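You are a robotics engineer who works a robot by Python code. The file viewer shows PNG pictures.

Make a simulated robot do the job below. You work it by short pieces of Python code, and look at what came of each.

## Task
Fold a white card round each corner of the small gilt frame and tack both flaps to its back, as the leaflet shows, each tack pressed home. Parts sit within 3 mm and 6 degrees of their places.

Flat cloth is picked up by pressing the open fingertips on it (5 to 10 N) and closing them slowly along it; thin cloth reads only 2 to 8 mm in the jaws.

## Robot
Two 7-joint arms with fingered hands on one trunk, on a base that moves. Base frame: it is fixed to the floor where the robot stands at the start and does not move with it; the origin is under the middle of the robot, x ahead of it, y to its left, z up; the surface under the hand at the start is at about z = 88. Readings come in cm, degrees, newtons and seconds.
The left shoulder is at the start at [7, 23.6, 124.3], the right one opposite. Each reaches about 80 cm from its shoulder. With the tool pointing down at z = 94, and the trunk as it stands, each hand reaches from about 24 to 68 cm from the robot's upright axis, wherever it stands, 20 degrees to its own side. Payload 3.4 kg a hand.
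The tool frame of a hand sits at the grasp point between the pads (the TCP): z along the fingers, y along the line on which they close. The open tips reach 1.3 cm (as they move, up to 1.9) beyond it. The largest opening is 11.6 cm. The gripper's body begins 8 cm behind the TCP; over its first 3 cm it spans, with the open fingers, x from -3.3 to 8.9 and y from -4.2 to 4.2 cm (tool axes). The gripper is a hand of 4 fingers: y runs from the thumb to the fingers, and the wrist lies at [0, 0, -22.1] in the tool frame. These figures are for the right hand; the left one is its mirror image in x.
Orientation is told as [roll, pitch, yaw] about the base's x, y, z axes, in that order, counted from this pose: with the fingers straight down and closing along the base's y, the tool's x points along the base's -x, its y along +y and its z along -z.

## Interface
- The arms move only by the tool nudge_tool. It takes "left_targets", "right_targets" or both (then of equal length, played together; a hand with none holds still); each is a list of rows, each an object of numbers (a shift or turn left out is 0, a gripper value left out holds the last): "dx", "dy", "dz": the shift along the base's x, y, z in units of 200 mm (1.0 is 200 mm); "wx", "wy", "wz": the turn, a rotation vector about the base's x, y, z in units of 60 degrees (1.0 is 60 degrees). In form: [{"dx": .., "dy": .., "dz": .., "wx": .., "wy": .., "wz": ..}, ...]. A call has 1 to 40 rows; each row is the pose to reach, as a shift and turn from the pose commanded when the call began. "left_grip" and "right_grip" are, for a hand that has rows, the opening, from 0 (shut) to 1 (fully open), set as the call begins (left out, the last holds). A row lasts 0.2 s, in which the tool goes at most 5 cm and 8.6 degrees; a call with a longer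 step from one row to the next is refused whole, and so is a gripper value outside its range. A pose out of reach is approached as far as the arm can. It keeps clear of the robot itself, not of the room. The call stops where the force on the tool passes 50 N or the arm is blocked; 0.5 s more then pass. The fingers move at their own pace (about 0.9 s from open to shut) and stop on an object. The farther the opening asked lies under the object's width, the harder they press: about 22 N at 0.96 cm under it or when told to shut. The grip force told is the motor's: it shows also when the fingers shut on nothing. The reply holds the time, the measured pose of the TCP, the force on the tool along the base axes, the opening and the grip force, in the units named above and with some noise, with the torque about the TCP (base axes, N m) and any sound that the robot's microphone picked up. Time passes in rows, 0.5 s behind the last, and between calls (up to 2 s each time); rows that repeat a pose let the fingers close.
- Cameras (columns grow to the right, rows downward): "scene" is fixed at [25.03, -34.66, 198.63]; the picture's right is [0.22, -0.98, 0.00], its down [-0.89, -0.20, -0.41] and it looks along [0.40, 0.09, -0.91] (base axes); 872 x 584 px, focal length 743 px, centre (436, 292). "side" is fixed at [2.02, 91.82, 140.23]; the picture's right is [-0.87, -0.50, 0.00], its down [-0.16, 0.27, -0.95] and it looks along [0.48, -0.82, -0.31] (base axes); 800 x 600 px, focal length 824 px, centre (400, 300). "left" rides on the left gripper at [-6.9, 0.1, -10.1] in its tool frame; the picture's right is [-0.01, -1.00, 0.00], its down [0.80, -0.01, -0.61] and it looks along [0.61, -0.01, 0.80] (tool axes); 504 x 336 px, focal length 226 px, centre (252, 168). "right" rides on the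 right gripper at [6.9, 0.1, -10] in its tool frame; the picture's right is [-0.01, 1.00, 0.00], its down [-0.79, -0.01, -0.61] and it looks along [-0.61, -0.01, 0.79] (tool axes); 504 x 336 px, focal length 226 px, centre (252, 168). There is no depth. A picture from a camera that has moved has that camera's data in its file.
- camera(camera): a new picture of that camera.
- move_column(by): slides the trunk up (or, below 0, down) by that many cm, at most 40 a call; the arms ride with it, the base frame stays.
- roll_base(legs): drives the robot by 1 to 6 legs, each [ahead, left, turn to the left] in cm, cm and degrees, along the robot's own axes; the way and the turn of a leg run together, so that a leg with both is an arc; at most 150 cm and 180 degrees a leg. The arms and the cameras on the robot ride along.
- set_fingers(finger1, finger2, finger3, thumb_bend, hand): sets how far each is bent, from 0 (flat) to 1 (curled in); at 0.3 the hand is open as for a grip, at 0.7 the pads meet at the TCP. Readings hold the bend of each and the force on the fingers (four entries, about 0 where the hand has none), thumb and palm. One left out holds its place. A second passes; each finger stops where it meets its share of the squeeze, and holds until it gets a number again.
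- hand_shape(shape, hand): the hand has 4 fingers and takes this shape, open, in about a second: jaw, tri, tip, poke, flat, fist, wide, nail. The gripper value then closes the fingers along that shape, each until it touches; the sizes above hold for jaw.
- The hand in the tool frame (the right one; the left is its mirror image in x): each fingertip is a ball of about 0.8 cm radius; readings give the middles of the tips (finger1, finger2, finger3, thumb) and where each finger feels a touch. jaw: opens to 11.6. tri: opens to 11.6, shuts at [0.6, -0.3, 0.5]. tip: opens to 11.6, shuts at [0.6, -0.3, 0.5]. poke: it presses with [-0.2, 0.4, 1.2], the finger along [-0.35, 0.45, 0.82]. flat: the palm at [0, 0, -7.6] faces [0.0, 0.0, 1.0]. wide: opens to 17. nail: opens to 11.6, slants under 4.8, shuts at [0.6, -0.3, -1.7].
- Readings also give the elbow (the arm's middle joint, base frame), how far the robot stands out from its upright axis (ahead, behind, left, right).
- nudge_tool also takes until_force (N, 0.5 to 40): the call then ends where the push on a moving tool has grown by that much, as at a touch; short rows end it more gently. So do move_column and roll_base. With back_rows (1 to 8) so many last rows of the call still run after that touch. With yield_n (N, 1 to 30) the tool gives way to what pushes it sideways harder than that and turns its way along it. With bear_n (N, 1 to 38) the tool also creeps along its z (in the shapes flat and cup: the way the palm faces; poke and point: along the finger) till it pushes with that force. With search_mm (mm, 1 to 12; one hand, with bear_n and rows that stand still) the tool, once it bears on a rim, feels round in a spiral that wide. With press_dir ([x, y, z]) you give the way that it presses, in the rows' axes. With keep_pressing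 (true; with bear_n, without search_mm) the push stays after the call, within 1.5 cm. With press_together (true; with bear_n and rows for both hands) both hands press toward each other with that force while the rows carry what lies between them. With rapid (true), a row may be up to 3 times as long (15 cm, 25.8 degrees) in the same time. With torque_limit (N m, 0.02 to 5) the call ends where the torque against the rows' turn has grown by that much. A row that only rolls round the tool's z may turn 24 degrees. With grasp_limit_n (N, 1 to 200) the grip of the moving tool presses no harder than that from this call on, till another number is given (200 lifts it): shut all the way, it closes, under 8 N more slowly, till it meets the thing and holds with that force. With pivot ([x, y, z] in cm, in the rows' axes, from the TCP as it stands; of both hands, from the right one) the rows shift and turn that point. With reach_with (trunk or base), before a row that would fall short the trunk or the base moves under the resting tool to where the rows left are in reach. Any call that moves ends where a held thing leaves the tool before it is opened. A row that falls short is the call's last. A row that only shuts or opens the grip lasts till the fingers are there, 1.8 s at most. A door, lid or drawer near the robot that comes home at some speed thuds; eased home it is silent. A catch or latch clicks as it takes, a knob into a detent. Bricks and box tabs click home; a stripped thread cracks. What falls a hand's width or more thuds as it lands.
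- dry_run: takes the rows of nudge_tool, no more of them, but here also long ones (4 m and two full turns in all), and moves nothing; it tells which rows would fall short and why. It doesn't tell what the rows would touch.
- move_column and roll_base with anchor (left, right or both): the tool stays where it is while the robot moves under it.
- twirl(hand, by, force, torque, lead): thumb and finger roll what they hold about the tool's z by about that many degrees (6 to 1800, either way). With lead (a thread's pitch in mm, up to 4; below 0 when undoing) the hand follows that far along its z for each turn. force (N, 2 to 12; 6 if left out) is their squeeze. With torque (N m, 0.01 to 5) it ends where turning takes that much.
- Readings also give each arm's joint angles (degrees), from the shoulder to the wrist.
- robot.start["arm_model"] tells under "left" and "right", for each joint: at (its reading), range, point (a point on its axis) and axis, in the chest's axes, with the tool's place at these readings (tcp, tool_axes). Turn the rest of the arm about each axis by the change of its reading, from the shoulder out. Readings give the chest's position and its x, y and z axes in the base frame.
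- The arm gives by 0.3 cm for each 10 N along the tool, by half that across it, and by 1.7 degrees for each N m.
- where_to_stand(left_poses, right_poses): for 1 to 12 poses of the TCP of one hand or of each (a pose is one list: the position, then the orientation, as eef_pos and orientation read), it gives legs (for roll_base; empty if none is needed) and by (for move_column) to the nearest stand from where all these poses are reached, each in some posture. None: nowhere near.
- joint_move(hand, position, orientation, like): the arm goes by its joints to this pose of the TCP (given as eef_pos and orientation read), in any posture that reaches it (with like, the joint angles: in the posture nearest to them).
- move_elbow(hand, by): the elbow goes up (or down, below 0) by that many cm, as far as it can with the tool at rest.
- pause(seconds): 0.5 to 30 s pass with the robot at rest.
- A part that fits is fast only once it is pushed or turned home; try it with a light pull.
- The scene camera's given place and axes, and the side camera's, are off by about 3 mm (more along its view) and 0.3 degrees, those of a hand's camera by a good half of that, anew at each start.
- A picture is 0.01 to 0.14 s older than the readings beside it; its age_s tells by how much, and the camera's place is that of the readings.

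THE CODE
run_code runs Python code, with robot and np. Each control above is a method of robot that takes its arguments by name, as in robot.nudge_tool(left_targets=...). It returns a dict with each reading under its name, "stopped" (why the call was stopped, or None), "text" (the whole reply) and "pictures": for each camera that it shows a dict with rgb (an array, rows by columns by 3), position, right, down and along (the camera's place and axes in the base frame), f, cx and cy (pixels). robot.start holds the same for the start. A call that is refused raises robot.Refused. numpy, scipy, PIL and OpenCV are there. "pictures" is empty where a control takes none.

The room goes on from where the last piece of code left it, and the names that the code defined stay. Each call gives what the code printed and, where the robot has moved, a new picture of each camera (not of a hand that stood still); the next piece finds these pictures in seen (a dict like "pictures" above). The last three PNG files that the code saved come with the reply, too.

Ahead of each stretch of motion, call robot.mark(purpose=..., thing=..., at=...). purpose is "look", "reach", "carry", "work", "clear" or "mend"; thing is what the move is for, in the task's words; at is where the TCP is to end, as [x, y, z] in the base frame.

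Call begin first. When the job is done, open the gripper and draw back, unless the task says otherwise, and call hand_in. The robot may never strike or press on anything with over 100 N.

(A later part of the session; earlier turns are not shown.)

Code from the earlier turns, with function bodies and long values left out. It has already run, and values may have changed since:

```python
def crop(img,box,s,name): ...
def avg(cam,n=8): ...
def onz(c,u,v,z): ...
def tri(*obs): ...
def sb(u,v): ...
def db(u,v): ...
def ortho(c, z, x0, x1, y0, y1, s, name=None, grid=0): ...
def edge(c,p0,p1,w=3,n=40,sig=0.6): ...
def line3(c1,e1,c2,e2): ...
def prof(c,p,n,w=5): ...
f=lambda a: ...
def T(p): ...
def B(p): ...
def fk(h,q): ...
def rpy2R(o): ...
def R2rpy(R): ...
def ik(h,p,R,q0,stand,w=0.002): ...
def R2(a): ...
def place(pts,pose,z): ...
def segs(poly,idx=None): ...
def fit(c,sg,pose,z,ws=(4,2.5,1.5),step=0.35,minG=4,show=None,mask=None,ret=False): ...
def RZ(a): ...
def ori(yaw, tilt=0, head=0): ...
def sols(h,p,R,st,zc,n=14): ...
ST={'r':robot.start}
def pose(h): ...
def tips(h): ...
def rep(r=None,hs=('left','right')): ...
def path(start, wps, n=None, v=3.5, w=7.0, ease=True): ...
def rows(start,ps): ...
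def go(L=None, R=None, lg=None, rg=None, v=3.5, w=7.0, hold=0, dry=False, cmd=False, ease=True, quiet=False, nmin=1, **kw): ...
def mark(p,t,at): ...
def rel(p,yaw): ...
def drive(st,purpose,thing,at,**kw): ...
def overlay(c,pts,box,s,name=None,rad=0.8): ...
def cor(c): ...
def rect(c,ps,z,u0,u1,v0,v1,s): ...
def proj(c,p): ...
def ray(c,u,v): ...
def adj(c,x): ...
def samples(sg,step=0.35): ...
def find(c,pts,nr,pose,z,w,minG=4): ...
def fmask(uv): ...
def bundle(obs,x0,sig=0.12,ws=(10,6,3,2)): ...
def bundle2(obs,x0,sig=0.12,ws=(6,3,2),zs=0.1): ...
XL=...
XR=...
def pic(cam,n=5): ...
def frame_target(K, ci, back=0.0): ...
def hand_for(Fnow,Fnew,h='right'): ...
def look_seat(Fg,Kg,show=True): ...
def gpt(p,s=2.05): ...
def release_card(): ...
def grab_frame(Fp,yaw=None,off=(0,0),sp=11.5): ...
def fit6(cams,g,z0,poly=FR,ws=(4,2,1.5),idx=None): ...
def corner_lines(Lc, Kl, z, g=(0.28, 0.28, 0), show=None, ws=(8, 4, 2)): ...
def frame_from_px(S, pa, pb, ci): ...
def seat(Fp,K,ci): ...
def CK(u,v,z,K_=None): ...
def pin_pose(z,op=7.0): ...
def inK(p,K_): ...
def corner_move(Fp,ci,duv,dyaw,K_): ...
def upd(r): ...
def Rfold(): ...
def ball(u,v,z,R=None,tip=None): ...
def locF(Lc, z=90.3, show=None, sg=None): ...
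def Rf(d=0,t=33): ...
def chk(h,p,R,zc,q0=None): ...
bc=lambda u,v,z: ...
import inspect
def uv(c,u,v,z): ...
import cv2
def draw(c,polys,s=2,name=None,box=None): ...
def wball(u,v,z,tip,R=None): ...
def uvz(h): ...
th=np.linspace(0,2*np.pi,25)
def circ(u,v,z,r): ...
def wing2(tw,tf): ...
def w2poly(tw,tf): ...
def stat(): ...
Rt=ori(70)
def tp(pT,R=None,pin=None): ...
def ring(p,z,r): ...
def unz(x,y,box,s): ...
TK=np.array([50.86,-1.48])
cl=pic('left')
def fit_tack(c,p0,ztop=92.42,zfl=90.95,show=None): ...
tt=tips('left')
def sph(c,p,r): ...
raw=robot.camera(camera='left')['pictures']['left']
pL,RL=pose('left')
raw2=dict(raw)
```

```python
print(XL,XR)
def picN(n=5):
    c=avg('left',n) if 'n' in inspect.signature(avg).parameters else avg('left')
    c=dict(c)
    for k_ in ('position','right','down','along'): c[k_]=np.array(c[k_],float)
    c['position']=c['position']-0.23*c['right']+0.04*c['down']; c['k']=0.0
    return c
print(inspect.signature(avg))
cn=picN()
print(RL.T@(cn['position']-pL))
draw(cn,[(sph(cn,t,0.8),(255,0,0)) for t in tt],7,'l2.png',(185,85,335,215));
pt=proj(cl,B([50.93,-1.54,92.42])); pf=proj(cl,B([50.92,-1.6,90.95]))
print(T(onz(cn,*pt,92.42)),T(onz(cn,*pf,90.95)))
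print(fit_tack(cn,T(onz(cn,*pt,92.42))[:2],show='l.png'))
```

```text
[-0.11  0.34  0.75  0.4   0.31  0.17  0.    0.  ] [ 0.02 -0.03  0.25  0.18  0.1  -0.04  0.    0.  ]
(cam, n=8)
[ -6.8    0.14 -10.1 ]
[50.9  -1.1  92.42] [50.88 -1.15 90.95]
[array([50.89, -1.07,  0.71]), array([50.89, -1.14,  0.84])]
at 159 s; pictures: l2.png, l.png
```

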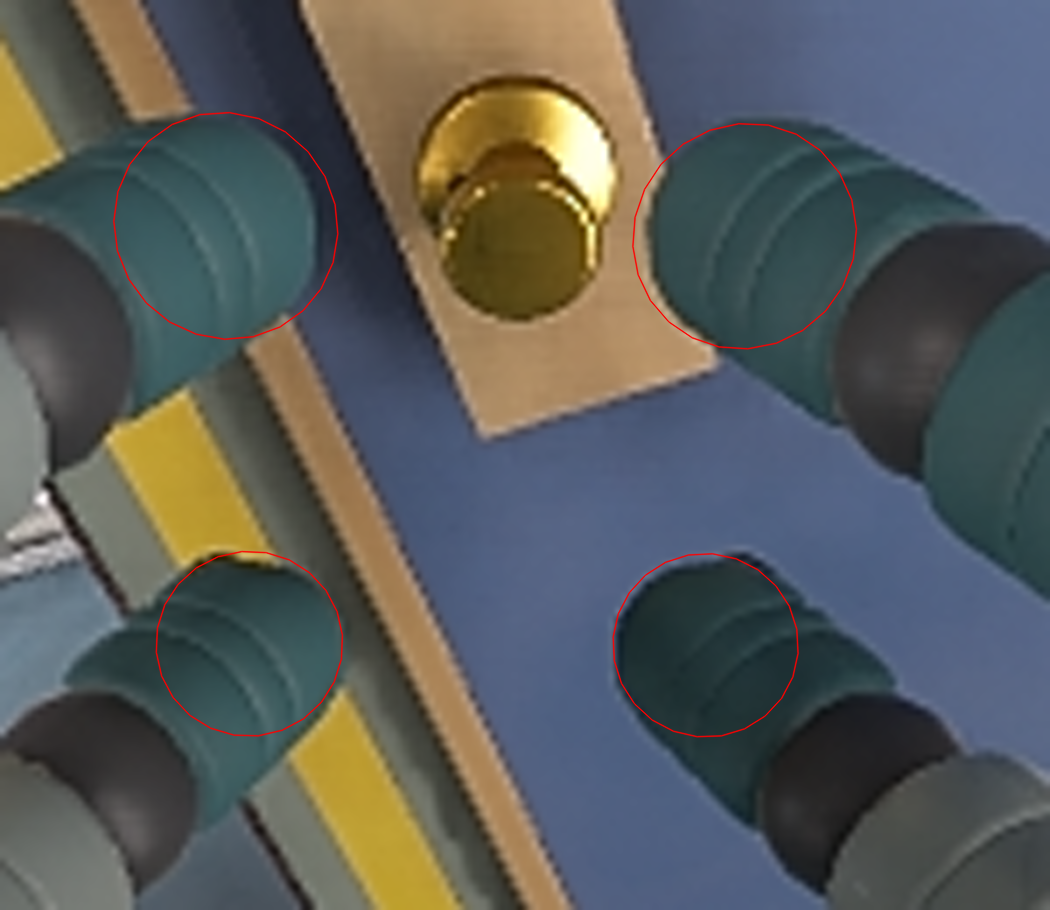

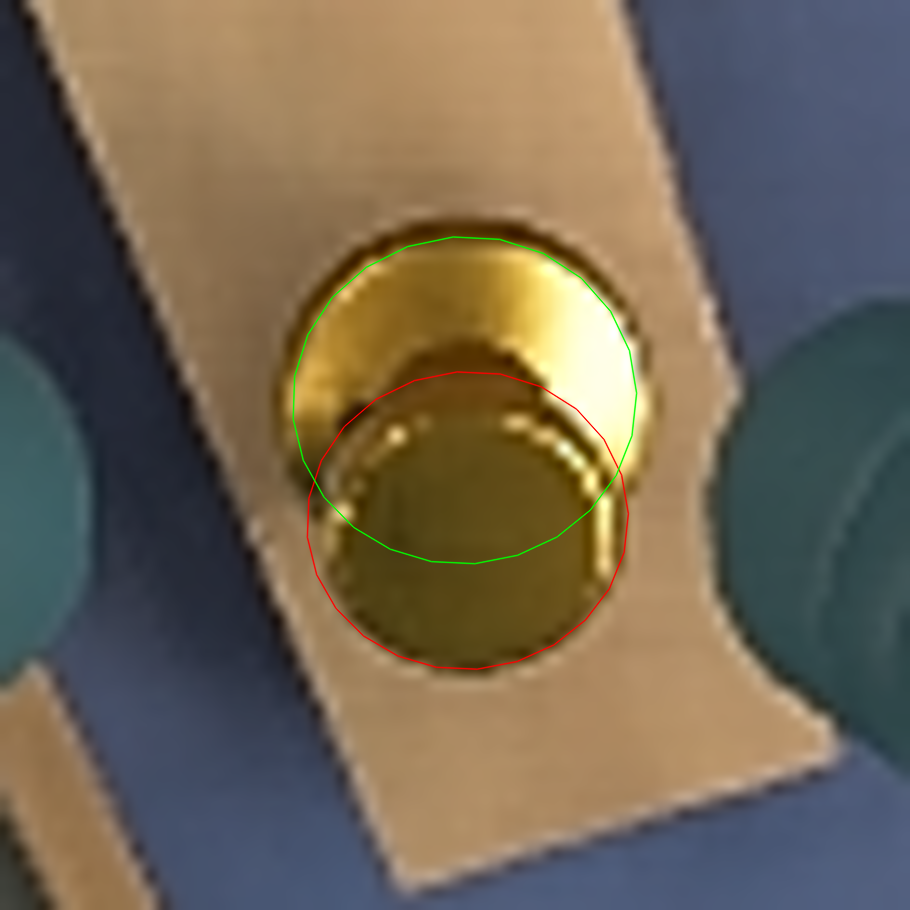

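```python
cd=pic('side',10); cs=pic('scene',10)
draw(cd,[(sph(cd,t,0.8),(255,0,0)) for t in tt]+[(ring((50.9,-1.3),92.5,0.7),(0,255,0)),(ring((50.9,-1.3),90.95,0.9),(0,255,0))],14,'d.png',(432,335,507,400));
draw(cs,[(sph(cs,t,0.8),(255,0,0)) for t in tt]+[(ring((50.9,3.6),92.5,0.7),(0,255,0))],8,'s.png',(230,340,360,450));
```

```text
at 159 s; pictures: d.png, s.png
```

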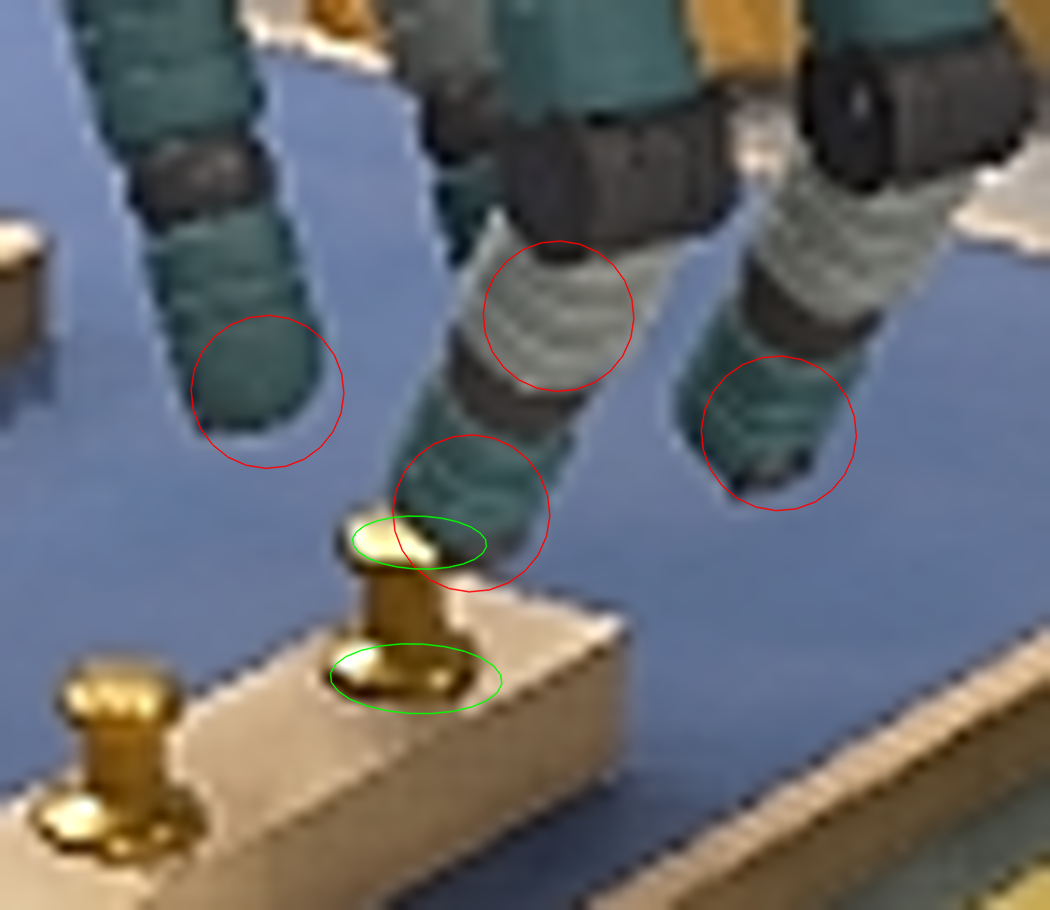

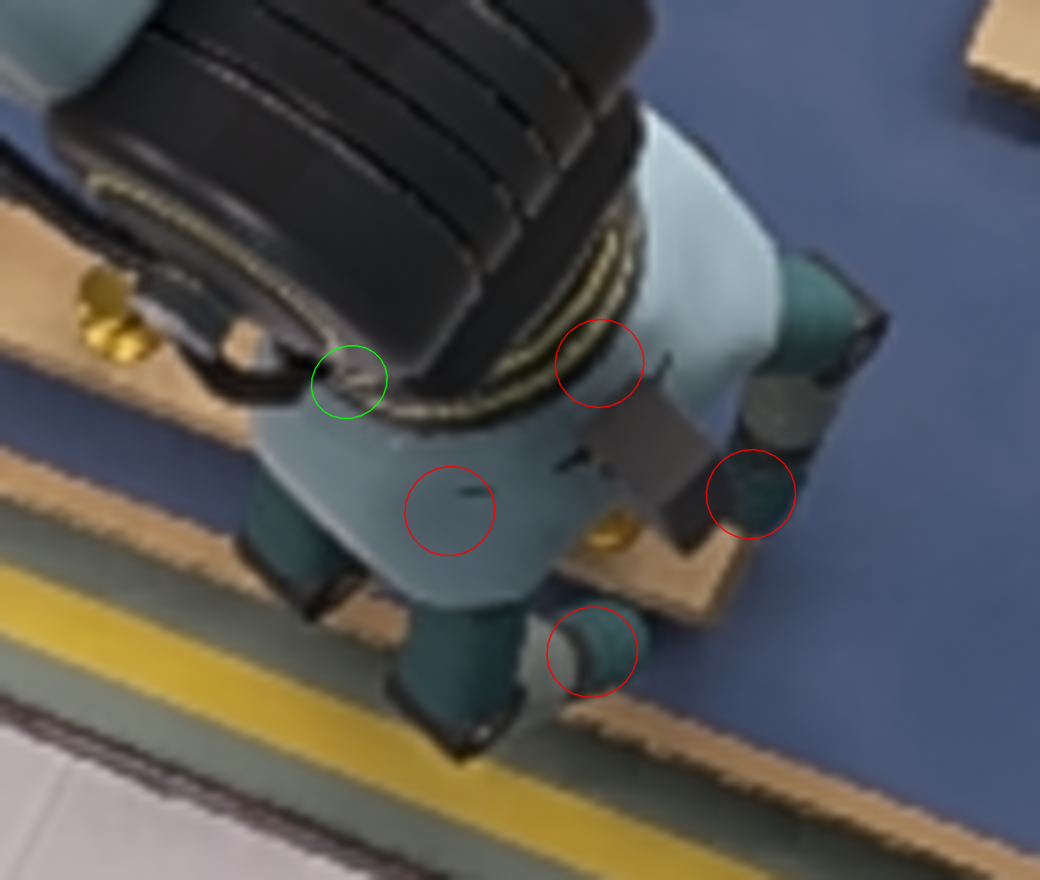

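```python
PIN=np.array([-1.9,0,0.5]); TK=np.array([50.9,-1.11])
mark('reach','first tack',tp([*TK,91.78]))
go(L=[(tp([*TK,93.3]),Rt),(tp([*TK,91.78]),Rt)],v=1.0,hold=1,quiet=True); stat()
tt=tips('left'); print(tt,(tt[0]+tt[3])/2)
cn=picN(); print(fit_tack(cn,TK))
draw(cn,[(sph(cn,t,0.8),(255,0,0)) for t in tt[[0,3]]]+[([[*TK,91.78]],(0,255,0)),([(tt[0]+tt[3])/2],(255,255,255))],9,'l.png',(195,75,315,165));
cd=pic('side',8); draw(cd,[],14,'d.png',(425,345,500,410));
```

```text
stopped: None | FL [0.3, 0.2, 0.2] FR [-0.1, 0.6, 8.0] | w 2.21 16.83 | clock 160.6
right_still pressing with: 7
[[49.16 -0.5  91.85]
 [47.74 -4.05 91.93]
 [51.43 -5.45 91.86]
 [52.65 -1.83 91.86]] [50.91 -1.16 91.86]
[array([50.78, -1.18,  0.65]), array([50.77, -1.16,  0.85])]
at 161 s; pictures: scene, left, side, l.png, d.png
```

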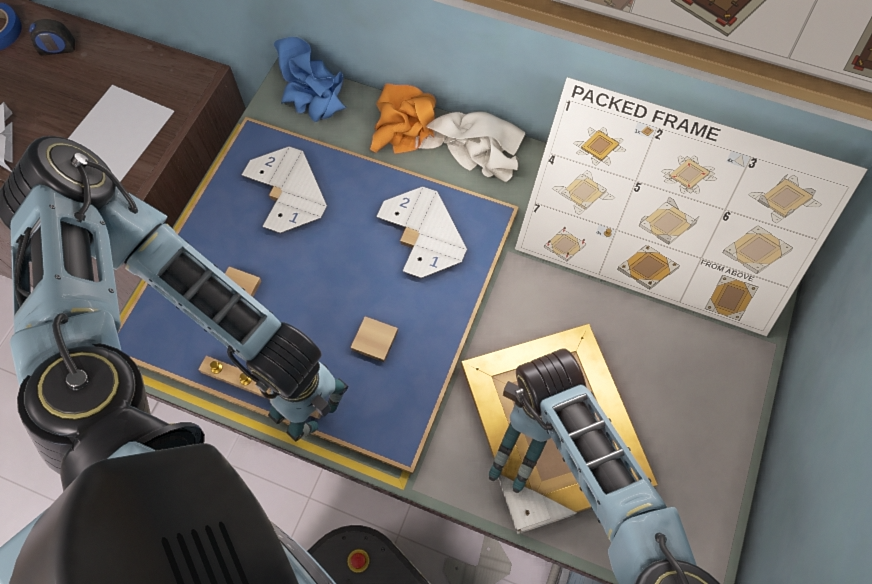

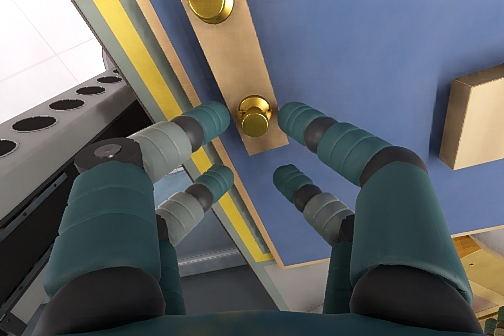

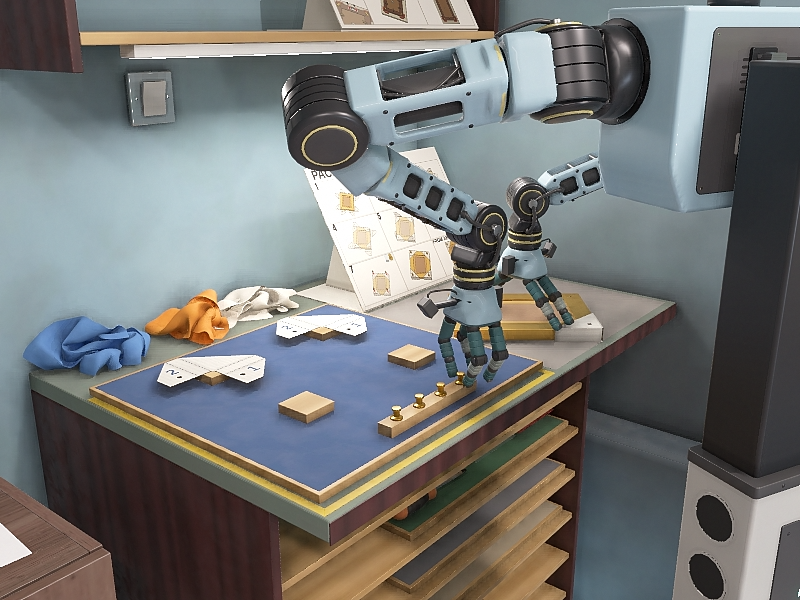

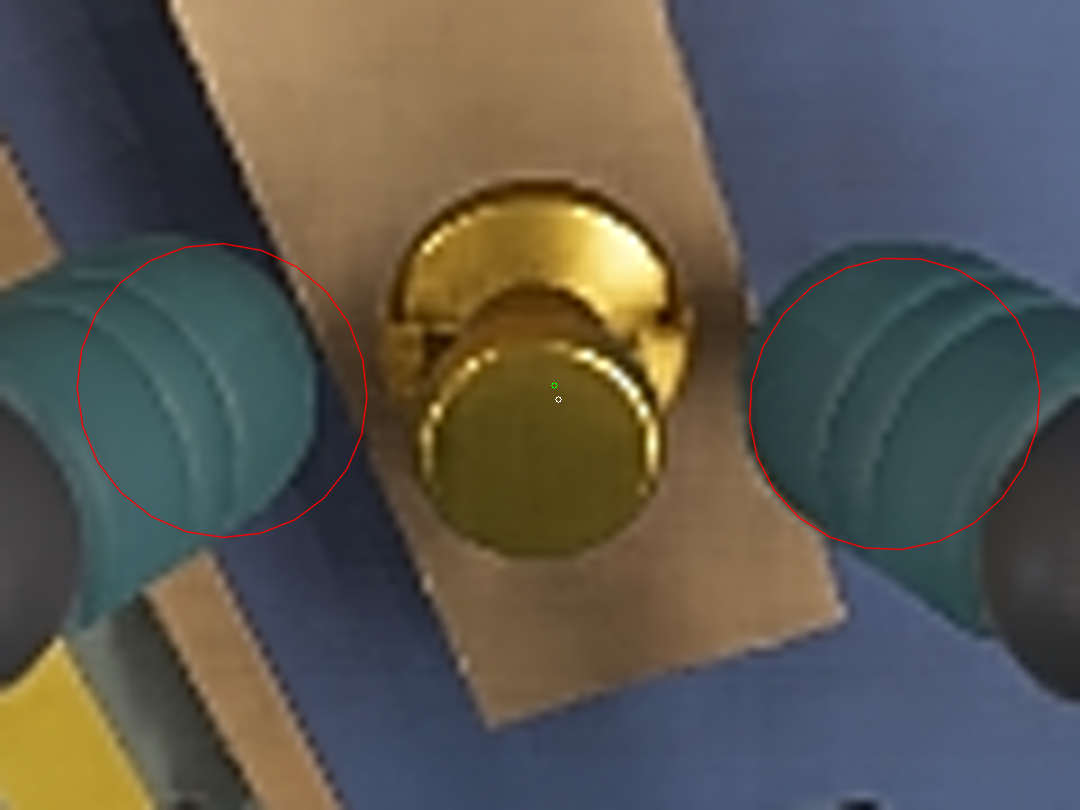

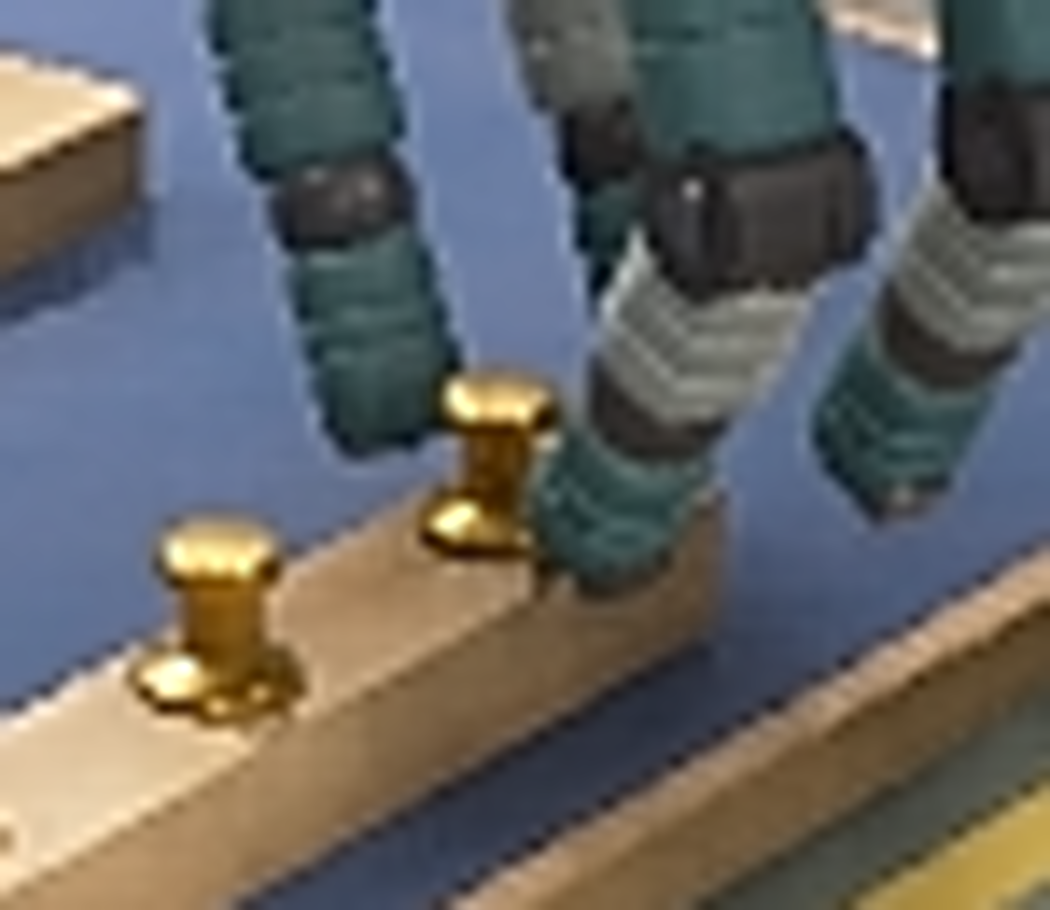

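```python
r=robot.nudge_tool(left_targets=[{}]*3,left_grip=0,grasp_limit_n=12); upd(r); stat()
print([l for l in ST['r']['text'].split('\n') if l.startswith('left')])
cn=picN(); draw(cn,[],9,'l.png',(195,75,315,165));
cd=pic('side',8); draw(cd,[],14,'d.png',(425,345,500,410));
```

```text
stopped: None | FL [0.1, 0.4, -1.8] FR [-1.6, 0.9, 7.9] | w 0.44 16.84 | clock 162.4
right_still pressing with: 7
['left_eef_pos: [49.21, -10.55, 92.4]', 'left_orientation: [-0.2, -0.2, 61.1]', 'left_wrist_force: [0.1, 0.4, -1.8]', 'left_mean force: [0.05, 0.07, -0.25]', 'left_torque: [0.02, 0.01, -0.01]', 'left_gripper_width: 0.44', 'left_finger_force: 11.9', 'left_shape: tip', 'left_bend: [0.69, 0.71, 0.72, 0.67]', 'left_finger forces: [10.3, 0.0, 0.0, 0.0, 10.3, 0.0]', 'left_fingertips: [[-1.97, 1.01, 0.39], [1.9, 0.64, 0.4], [1.92, -0.36, 0.39], [-1.85, -0.94, 0.4]]', 'left_touch: [[-1.82, 0.64, 0.25], -, -, [-1.83, -0.63, 0.14]]', 'left_joint angles: [73.5, 71.4, -126.1, 136.1, -135.8, 61.7, 83.4]', 'left_elbow: [56.6, 13.89, 130.61]', "left joints allow a turn about the tool's z of: [260.0, -90.0]"]
at 162 s; pictures: scene, left, side, l.png, d.png
```

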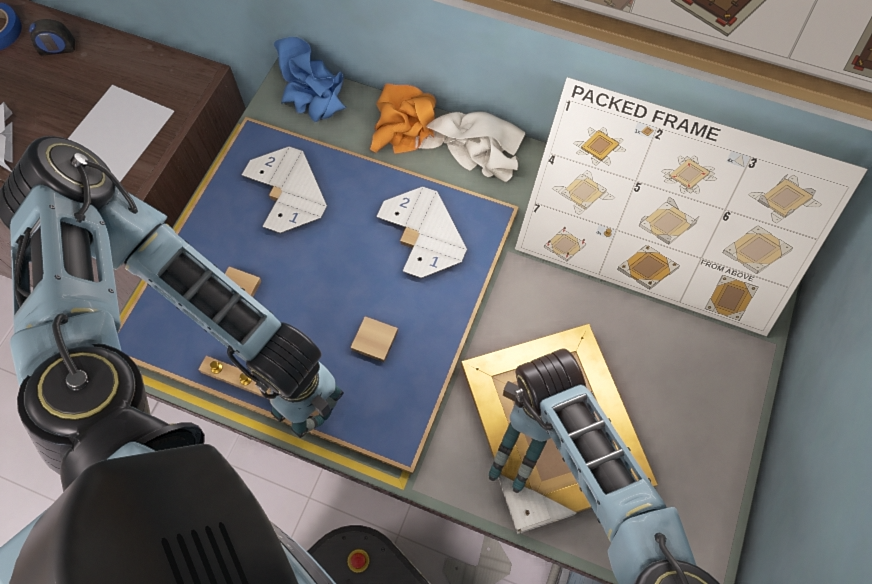

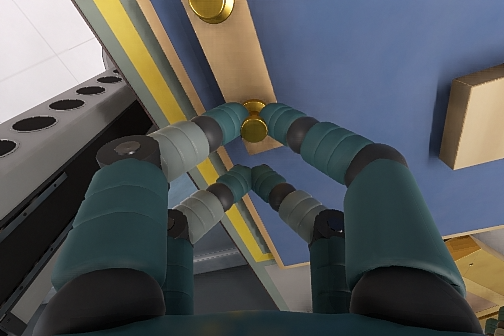

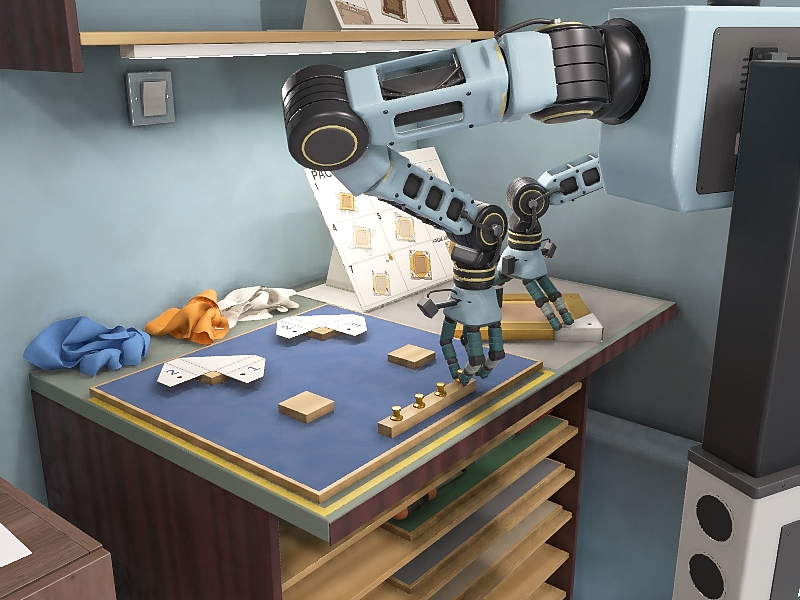

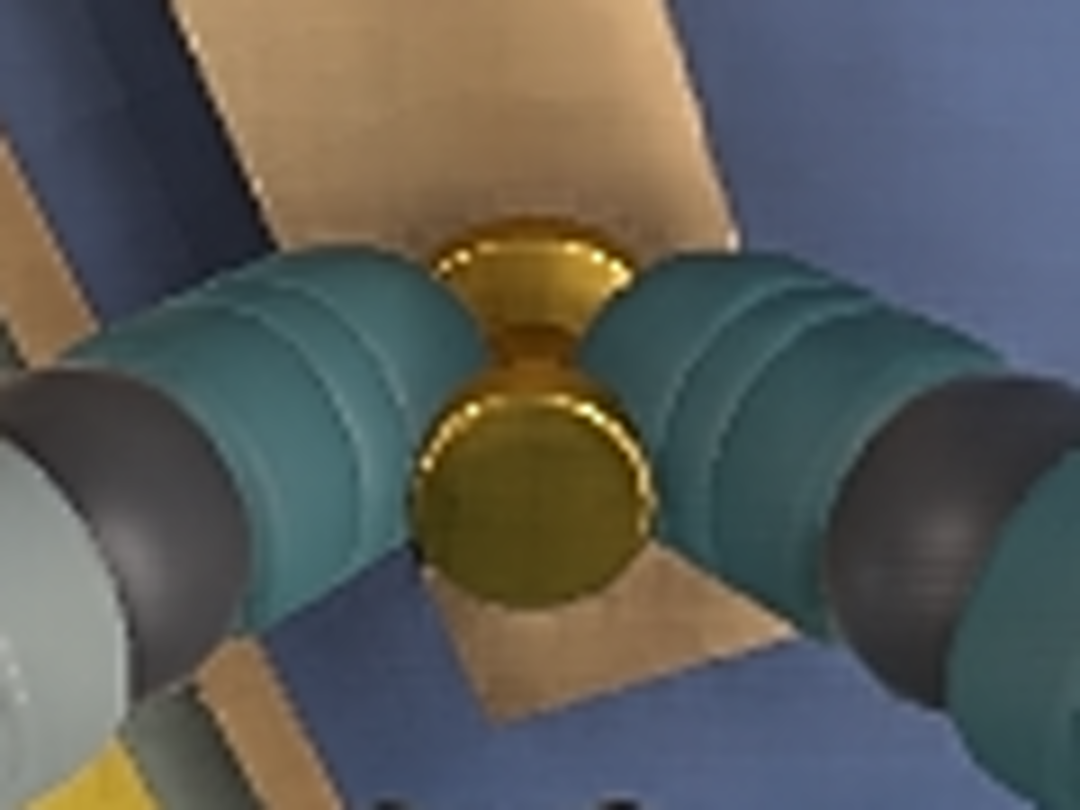

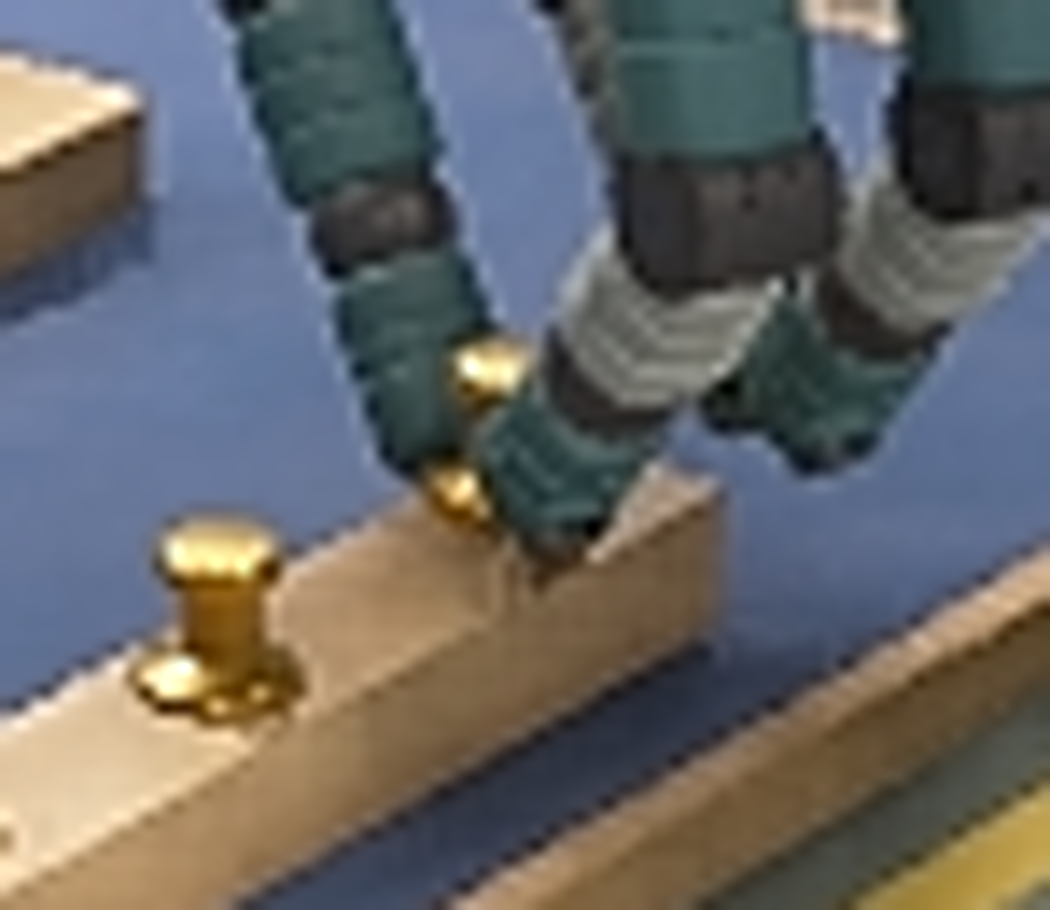

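```python
p=T(pose('left')[0])
mark('carry','first tack',tp(CK(2.2,2.5,95.0)))
go(L=[(p+[0,0,1.5],Rt),(p+[0,0,4.5],Rt)],v=1.2,quiet=True); stat()
print([l for l in ST['r']['text'].split('\n') if l.startswith('left')])
cn=picN(); draw(cn,[],9,'l.png',(195,75,315,165));
cd=pic('side',10); draw(cd,[],16,'d.png',(430,325,495,395));
```

```text
stopped: None | FL [-0.5, -0.1, -0.2] FR [0.9, -0.6, 5.2] | w 0.42 16.83 | clock 164.2
right_still pressing with: 7
['left_eef_pos: [49.25, -10.47, 96.79]', 'left_orientation: [0.1, 0.2, 61.6]', 'left_wrist_force: [-0.5, -0.1, -0.2]', 'left_torque: [0.01, 0.02, 0.0]', 'left_gripper_width: 0.42', 'left_finger_force: 12.3', 'left_shape: tip', 'left_bend: [0.69, 0.71, 0.72, 0.68]', 'left_finger forces: [11.0, 0.0, 0.0, 0.0, 10.9, 0.0]', 'left_fingertips: [[-1.97, 1.01, 0.39], [1.9, 0.64, 0.4], [1.92, -0.36, 0.39], [-1.91, -0.91, 0.43]]', 'left_touch: [[-1.76, 0.57, 0.29], -, -, [-1.82, -0.51, 0.25]]', 'left_joint angles: [78.0, 78.0, -122.6, 143.2, -129.2, 67.3, 79.1]', 'left_elbow: [55.53, 15.98, 132.53]', "left joints allow a turn about the tool's z of: [250.0, -90.0]"]
at 164 s; pictures: scene, left, side, l.png, d.png
```

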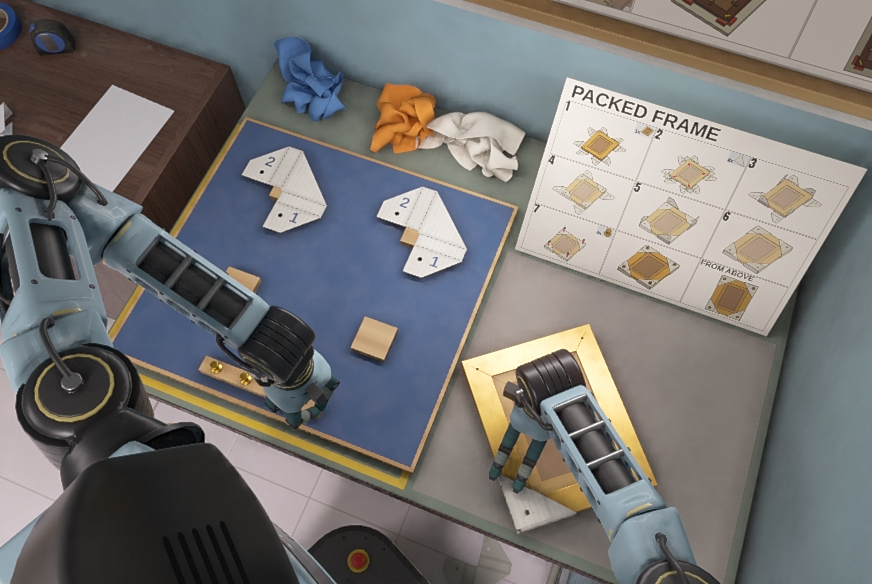

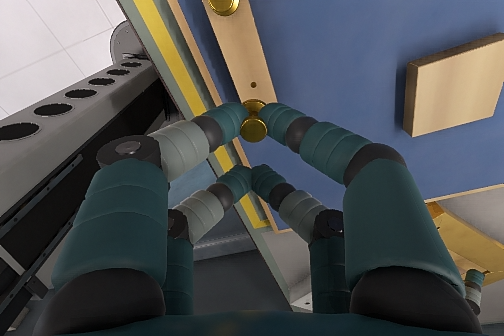

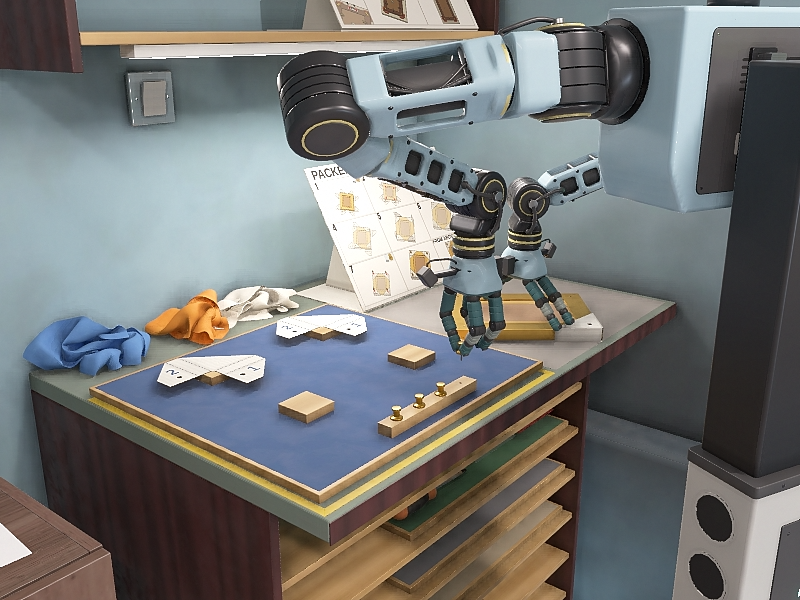

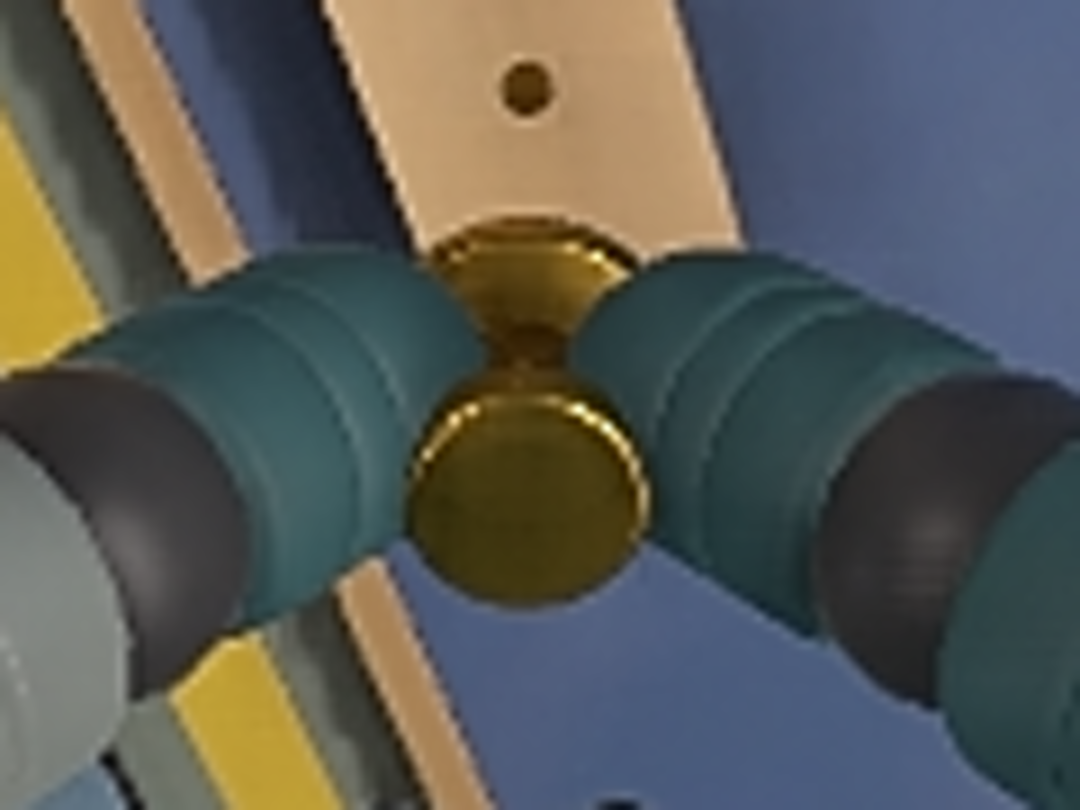

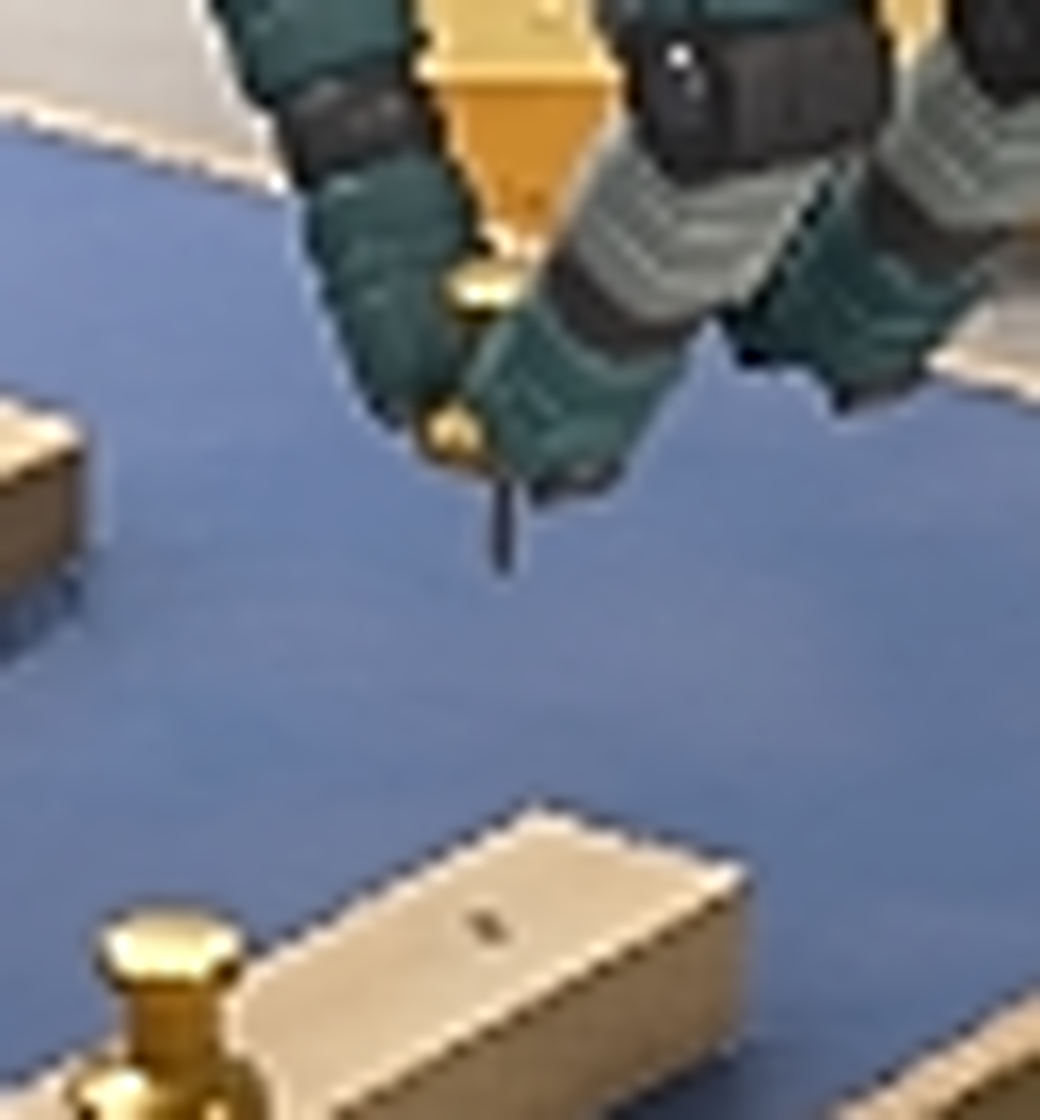

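```python
print('rack hole',T(onz(cn,*unz(527,88,(195,75),9),90.85)),'pinch',T(pose('left')[0]+pose('left')[1]@PIN))
Hh=CK(2.18,2.45,95.2); print(Hh)
LW=[(np.array([47.5,-15,98.0]),Rt),(np.array([45.5,-30,97.5]),Rt),(tp(Hh),Rt)]
print(go(L=LW,dry=True))
go(L=LW,v=3.5,hold=1,quiet=True); stat()
print(uvz('right'))
cn=picN(); draw(cn,[(circ(2.18,2.45,90.55,0.4),(255,0,0))],9,'l.png',(195,55,315,155));
```

```text
rack hole [50.74 -0.98 90.85] pinch [50.91 -1.07 96.28]
[ 48.08 -37.26  95.2 ]
left hand would fall short: row 11, 12, 13 (row 11: the arm would meet the other arm; short by 0.4 cm and 0.0 degrees; the last pose is in reach with the trunk moved by -30.0 cm; with reach_with the robot looks for a place from which the rows are in reach)
left fingertips at the last pose, as now bent (base frame): [[41.0, -43.8, 95.4], [39.5, -47.3, 95.4], [40.4, -47.8, 95.4], [42.7, -44.7, 95.4]]
stopped: None | FL [-1.1, -0.5, -0.3] FR [0.2, 0.1, 8.7] | w 0.41 16.83 | clock 168.0
right_still pressing with: 7
[[ 1.76  6.14 91.34]
 [-0.89  8.72 91.36]
 [12.37 22.13 91.91]
 [14.97 19.39 91.72]]
at 168 s; pictures: scene, left, side, l.png
```

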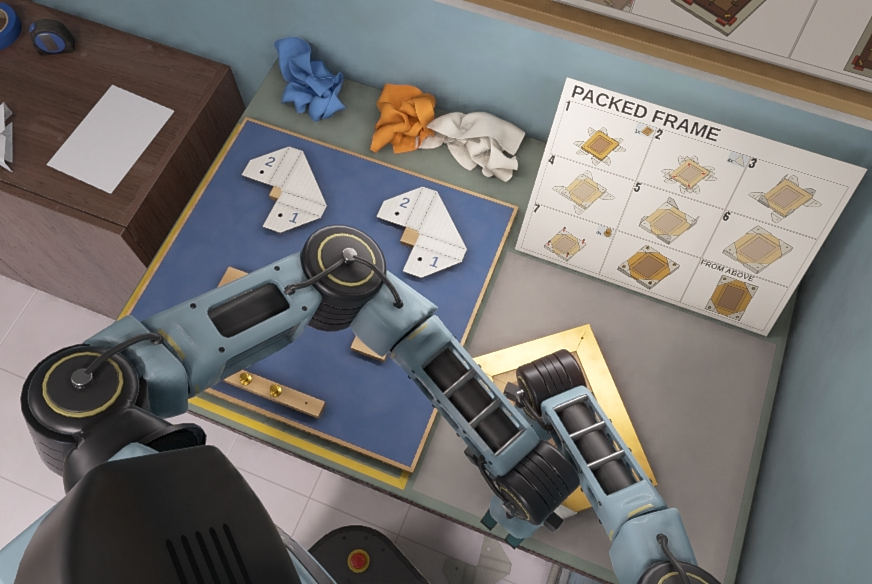

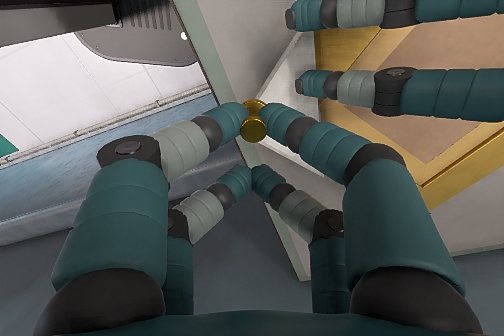

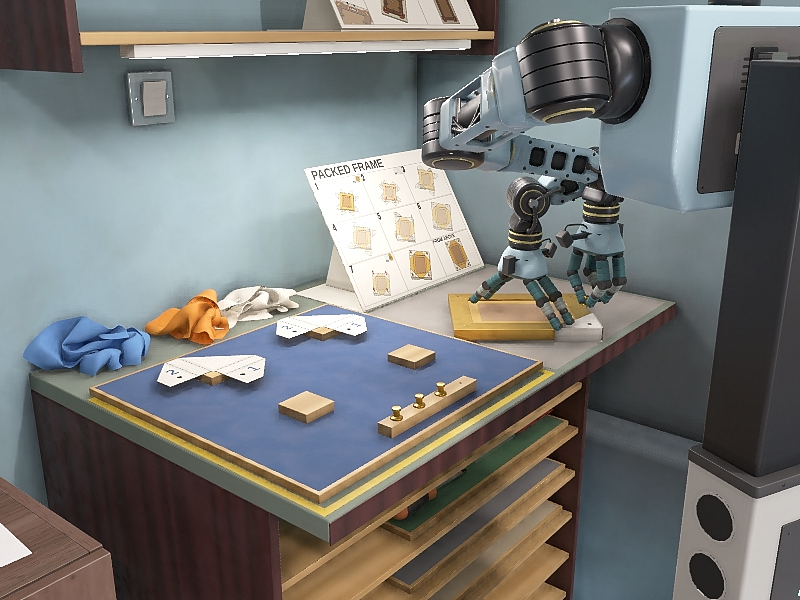

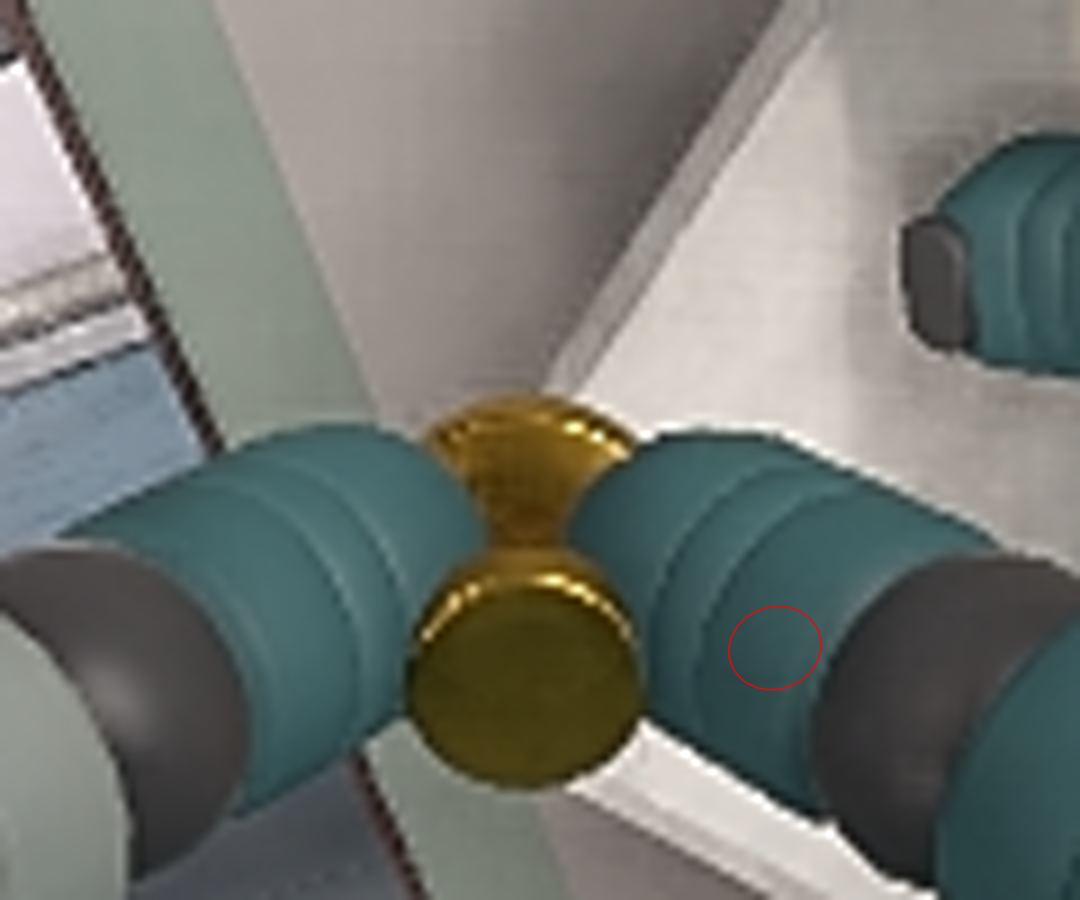

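```python
print(ST['r']['text'])
print(T(pose('left')[0]),LW[-1][0])
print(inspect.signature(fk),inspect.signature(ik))
x=fk('left',np.array(ST['r']['left_joint angles'])); print(x)
```

```text
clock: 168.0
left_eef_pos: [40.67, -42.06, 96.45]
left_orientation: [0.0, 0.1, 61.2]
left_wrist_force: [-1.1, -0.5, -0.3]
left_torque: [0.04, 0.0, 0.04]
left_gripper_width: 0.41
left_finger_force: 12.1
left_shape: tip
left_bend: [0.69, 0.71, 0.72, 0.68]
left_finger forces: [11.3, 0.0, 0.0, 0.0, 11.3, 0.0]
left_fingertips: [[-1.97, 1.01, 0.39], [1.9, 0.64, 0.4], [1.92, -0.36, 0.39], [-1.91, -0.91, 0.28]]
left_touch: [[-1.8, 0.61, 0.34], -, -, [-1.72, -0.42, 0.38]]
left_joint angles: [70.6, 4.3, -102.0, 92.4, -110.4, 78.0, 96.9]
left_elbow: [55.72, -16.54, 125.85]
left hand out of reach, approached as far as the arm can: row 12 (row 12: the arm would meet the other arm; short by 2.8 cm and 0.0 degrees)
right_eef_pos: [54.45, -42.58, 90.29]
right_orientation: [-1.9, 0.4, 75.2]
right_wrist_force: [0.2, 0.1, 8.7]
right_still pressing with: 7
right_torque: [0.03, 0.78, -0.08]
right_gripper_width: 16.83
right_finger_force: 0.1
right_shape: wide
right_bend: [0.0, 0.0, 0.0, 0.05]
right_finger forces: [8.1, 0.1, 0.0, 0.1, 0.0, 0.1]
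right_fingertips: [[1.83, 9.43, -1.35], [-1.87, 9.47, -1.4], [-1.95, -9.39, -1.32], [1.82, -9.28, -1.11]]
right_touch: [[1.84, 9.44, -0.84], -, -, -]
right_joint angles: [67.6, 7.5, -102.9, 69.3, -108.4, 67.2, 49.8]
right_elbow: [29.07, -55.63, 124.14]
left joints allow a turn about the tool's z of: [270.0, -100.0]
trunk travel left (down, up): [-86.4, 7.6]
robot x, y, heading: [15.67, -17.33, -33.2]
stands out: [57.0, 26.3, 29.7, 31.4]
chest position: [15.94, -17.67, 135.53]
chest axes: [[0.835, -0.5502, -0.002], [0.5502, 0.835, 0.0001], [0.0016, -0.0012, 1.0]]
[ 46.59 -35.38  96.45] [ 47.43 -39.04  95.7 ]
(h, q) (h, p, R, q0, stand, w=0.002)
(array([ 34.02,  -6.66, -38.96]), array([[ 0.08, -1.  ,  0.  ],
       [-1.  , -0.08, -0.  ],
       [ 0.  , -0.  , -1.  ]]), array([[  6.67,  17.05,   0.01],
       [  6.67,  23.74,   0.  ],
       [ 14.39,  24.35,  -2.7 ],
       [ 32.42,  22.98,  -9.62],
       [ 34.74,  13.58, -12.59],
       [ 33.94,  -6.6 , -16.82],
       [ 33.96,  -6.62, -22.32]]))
at 168 s; pictures: none, as the robot has not moved
```

```python
def chest():
    r=ST['r']; return np.array(r['chest position']),np.array(r['chest axes']).T
def links(h,q,C=None):
    c,A=chest() if C is None else C
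    p,R_,P_=fk(h,np.array(q,float))
    return np.array([T(c+A@x) for x in list(P_)+[p]]), A@R_
qL=np.array(ST['r']['left_joint angles']); qR=np.array(ST['r']['right_joint angles'])
PL,_=links('left',qL); PR,_=links('right',qR)
print(PL); print(PR)
def segd(a,b,c,d,n=25):
    s=np.linspace(0,1,n)[:,None]; X=a+(b-a)*s; Y=c+(d-c)*s
    D_=np.linalg.norm(X[:,None]-Y[None],axis=2); i,j=np.unravel_index(D_.argmin(),D_.shape); return D_.min(),i/(n-1),j/(n-1)
def dmat(PL,PR):
    SL=[(PL[3],PL[4]),(PL[4],PL[5]),(PL[5],PL[6]),(PL[6],PL[6]+(PL[7]-PL[6])*0.5)]
    SR=[(PR[3],PR[4]),(PR[4],PR[5]),(PR[5],PR[6]),(PR[6],PR[6]+(PR[7]-PR[6])*0.5)]
    return np.array([[segd(*a,*b)[0] for b in SR] for a in SL])
print(dmat(PL,PR))
cs=pic('scene'); draw(cs,[(PL[3:],(255,0,0)),(PR[3:],(0,255,0))],3.5,'s.png',(380,310,680,584));
cd=pic('side'); draw(cd,[(PL[3:],(255,0,0)),(PR[3:],(0,255,0))],4,'d.png',(420,100,680,350));
```

```text
[[ 31.61  -2.32 135.53]
 [ 34.4    3.76 135.52]
 [ 41.67   1.1  132.8 ]
 [ 57.47  -7.65 125.85]
 [ 55.65 -17.17 122.88]
 [ 46.52 -35.17 118.64]
 [ 46.51 -35.19 113.14]
 [ 46.52 -35.24  96.5 ]]
[[ 17.51 -33.08 135.55]
 [ 14.72 -39.16 135.56]
 [ 21.11 -43.27 132.47]
 [ 37.26 -50.39 124.52]
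 [ 45.52 -46.47 120.14]
 [ 59.55 -33.44 112.46]
 [ 59.73 -33.5  106.96]
 [ 60.29 -33.7   90.33]]
[[31.13 19.71 19.71 23.17]
 [11.44  7.8  13.23 17.02]
 [11.44  7.61 13.17 14.69]
 [13.32  8.31 13.16 13.33]]
at 168 s; pictures: s.png, d.png
```

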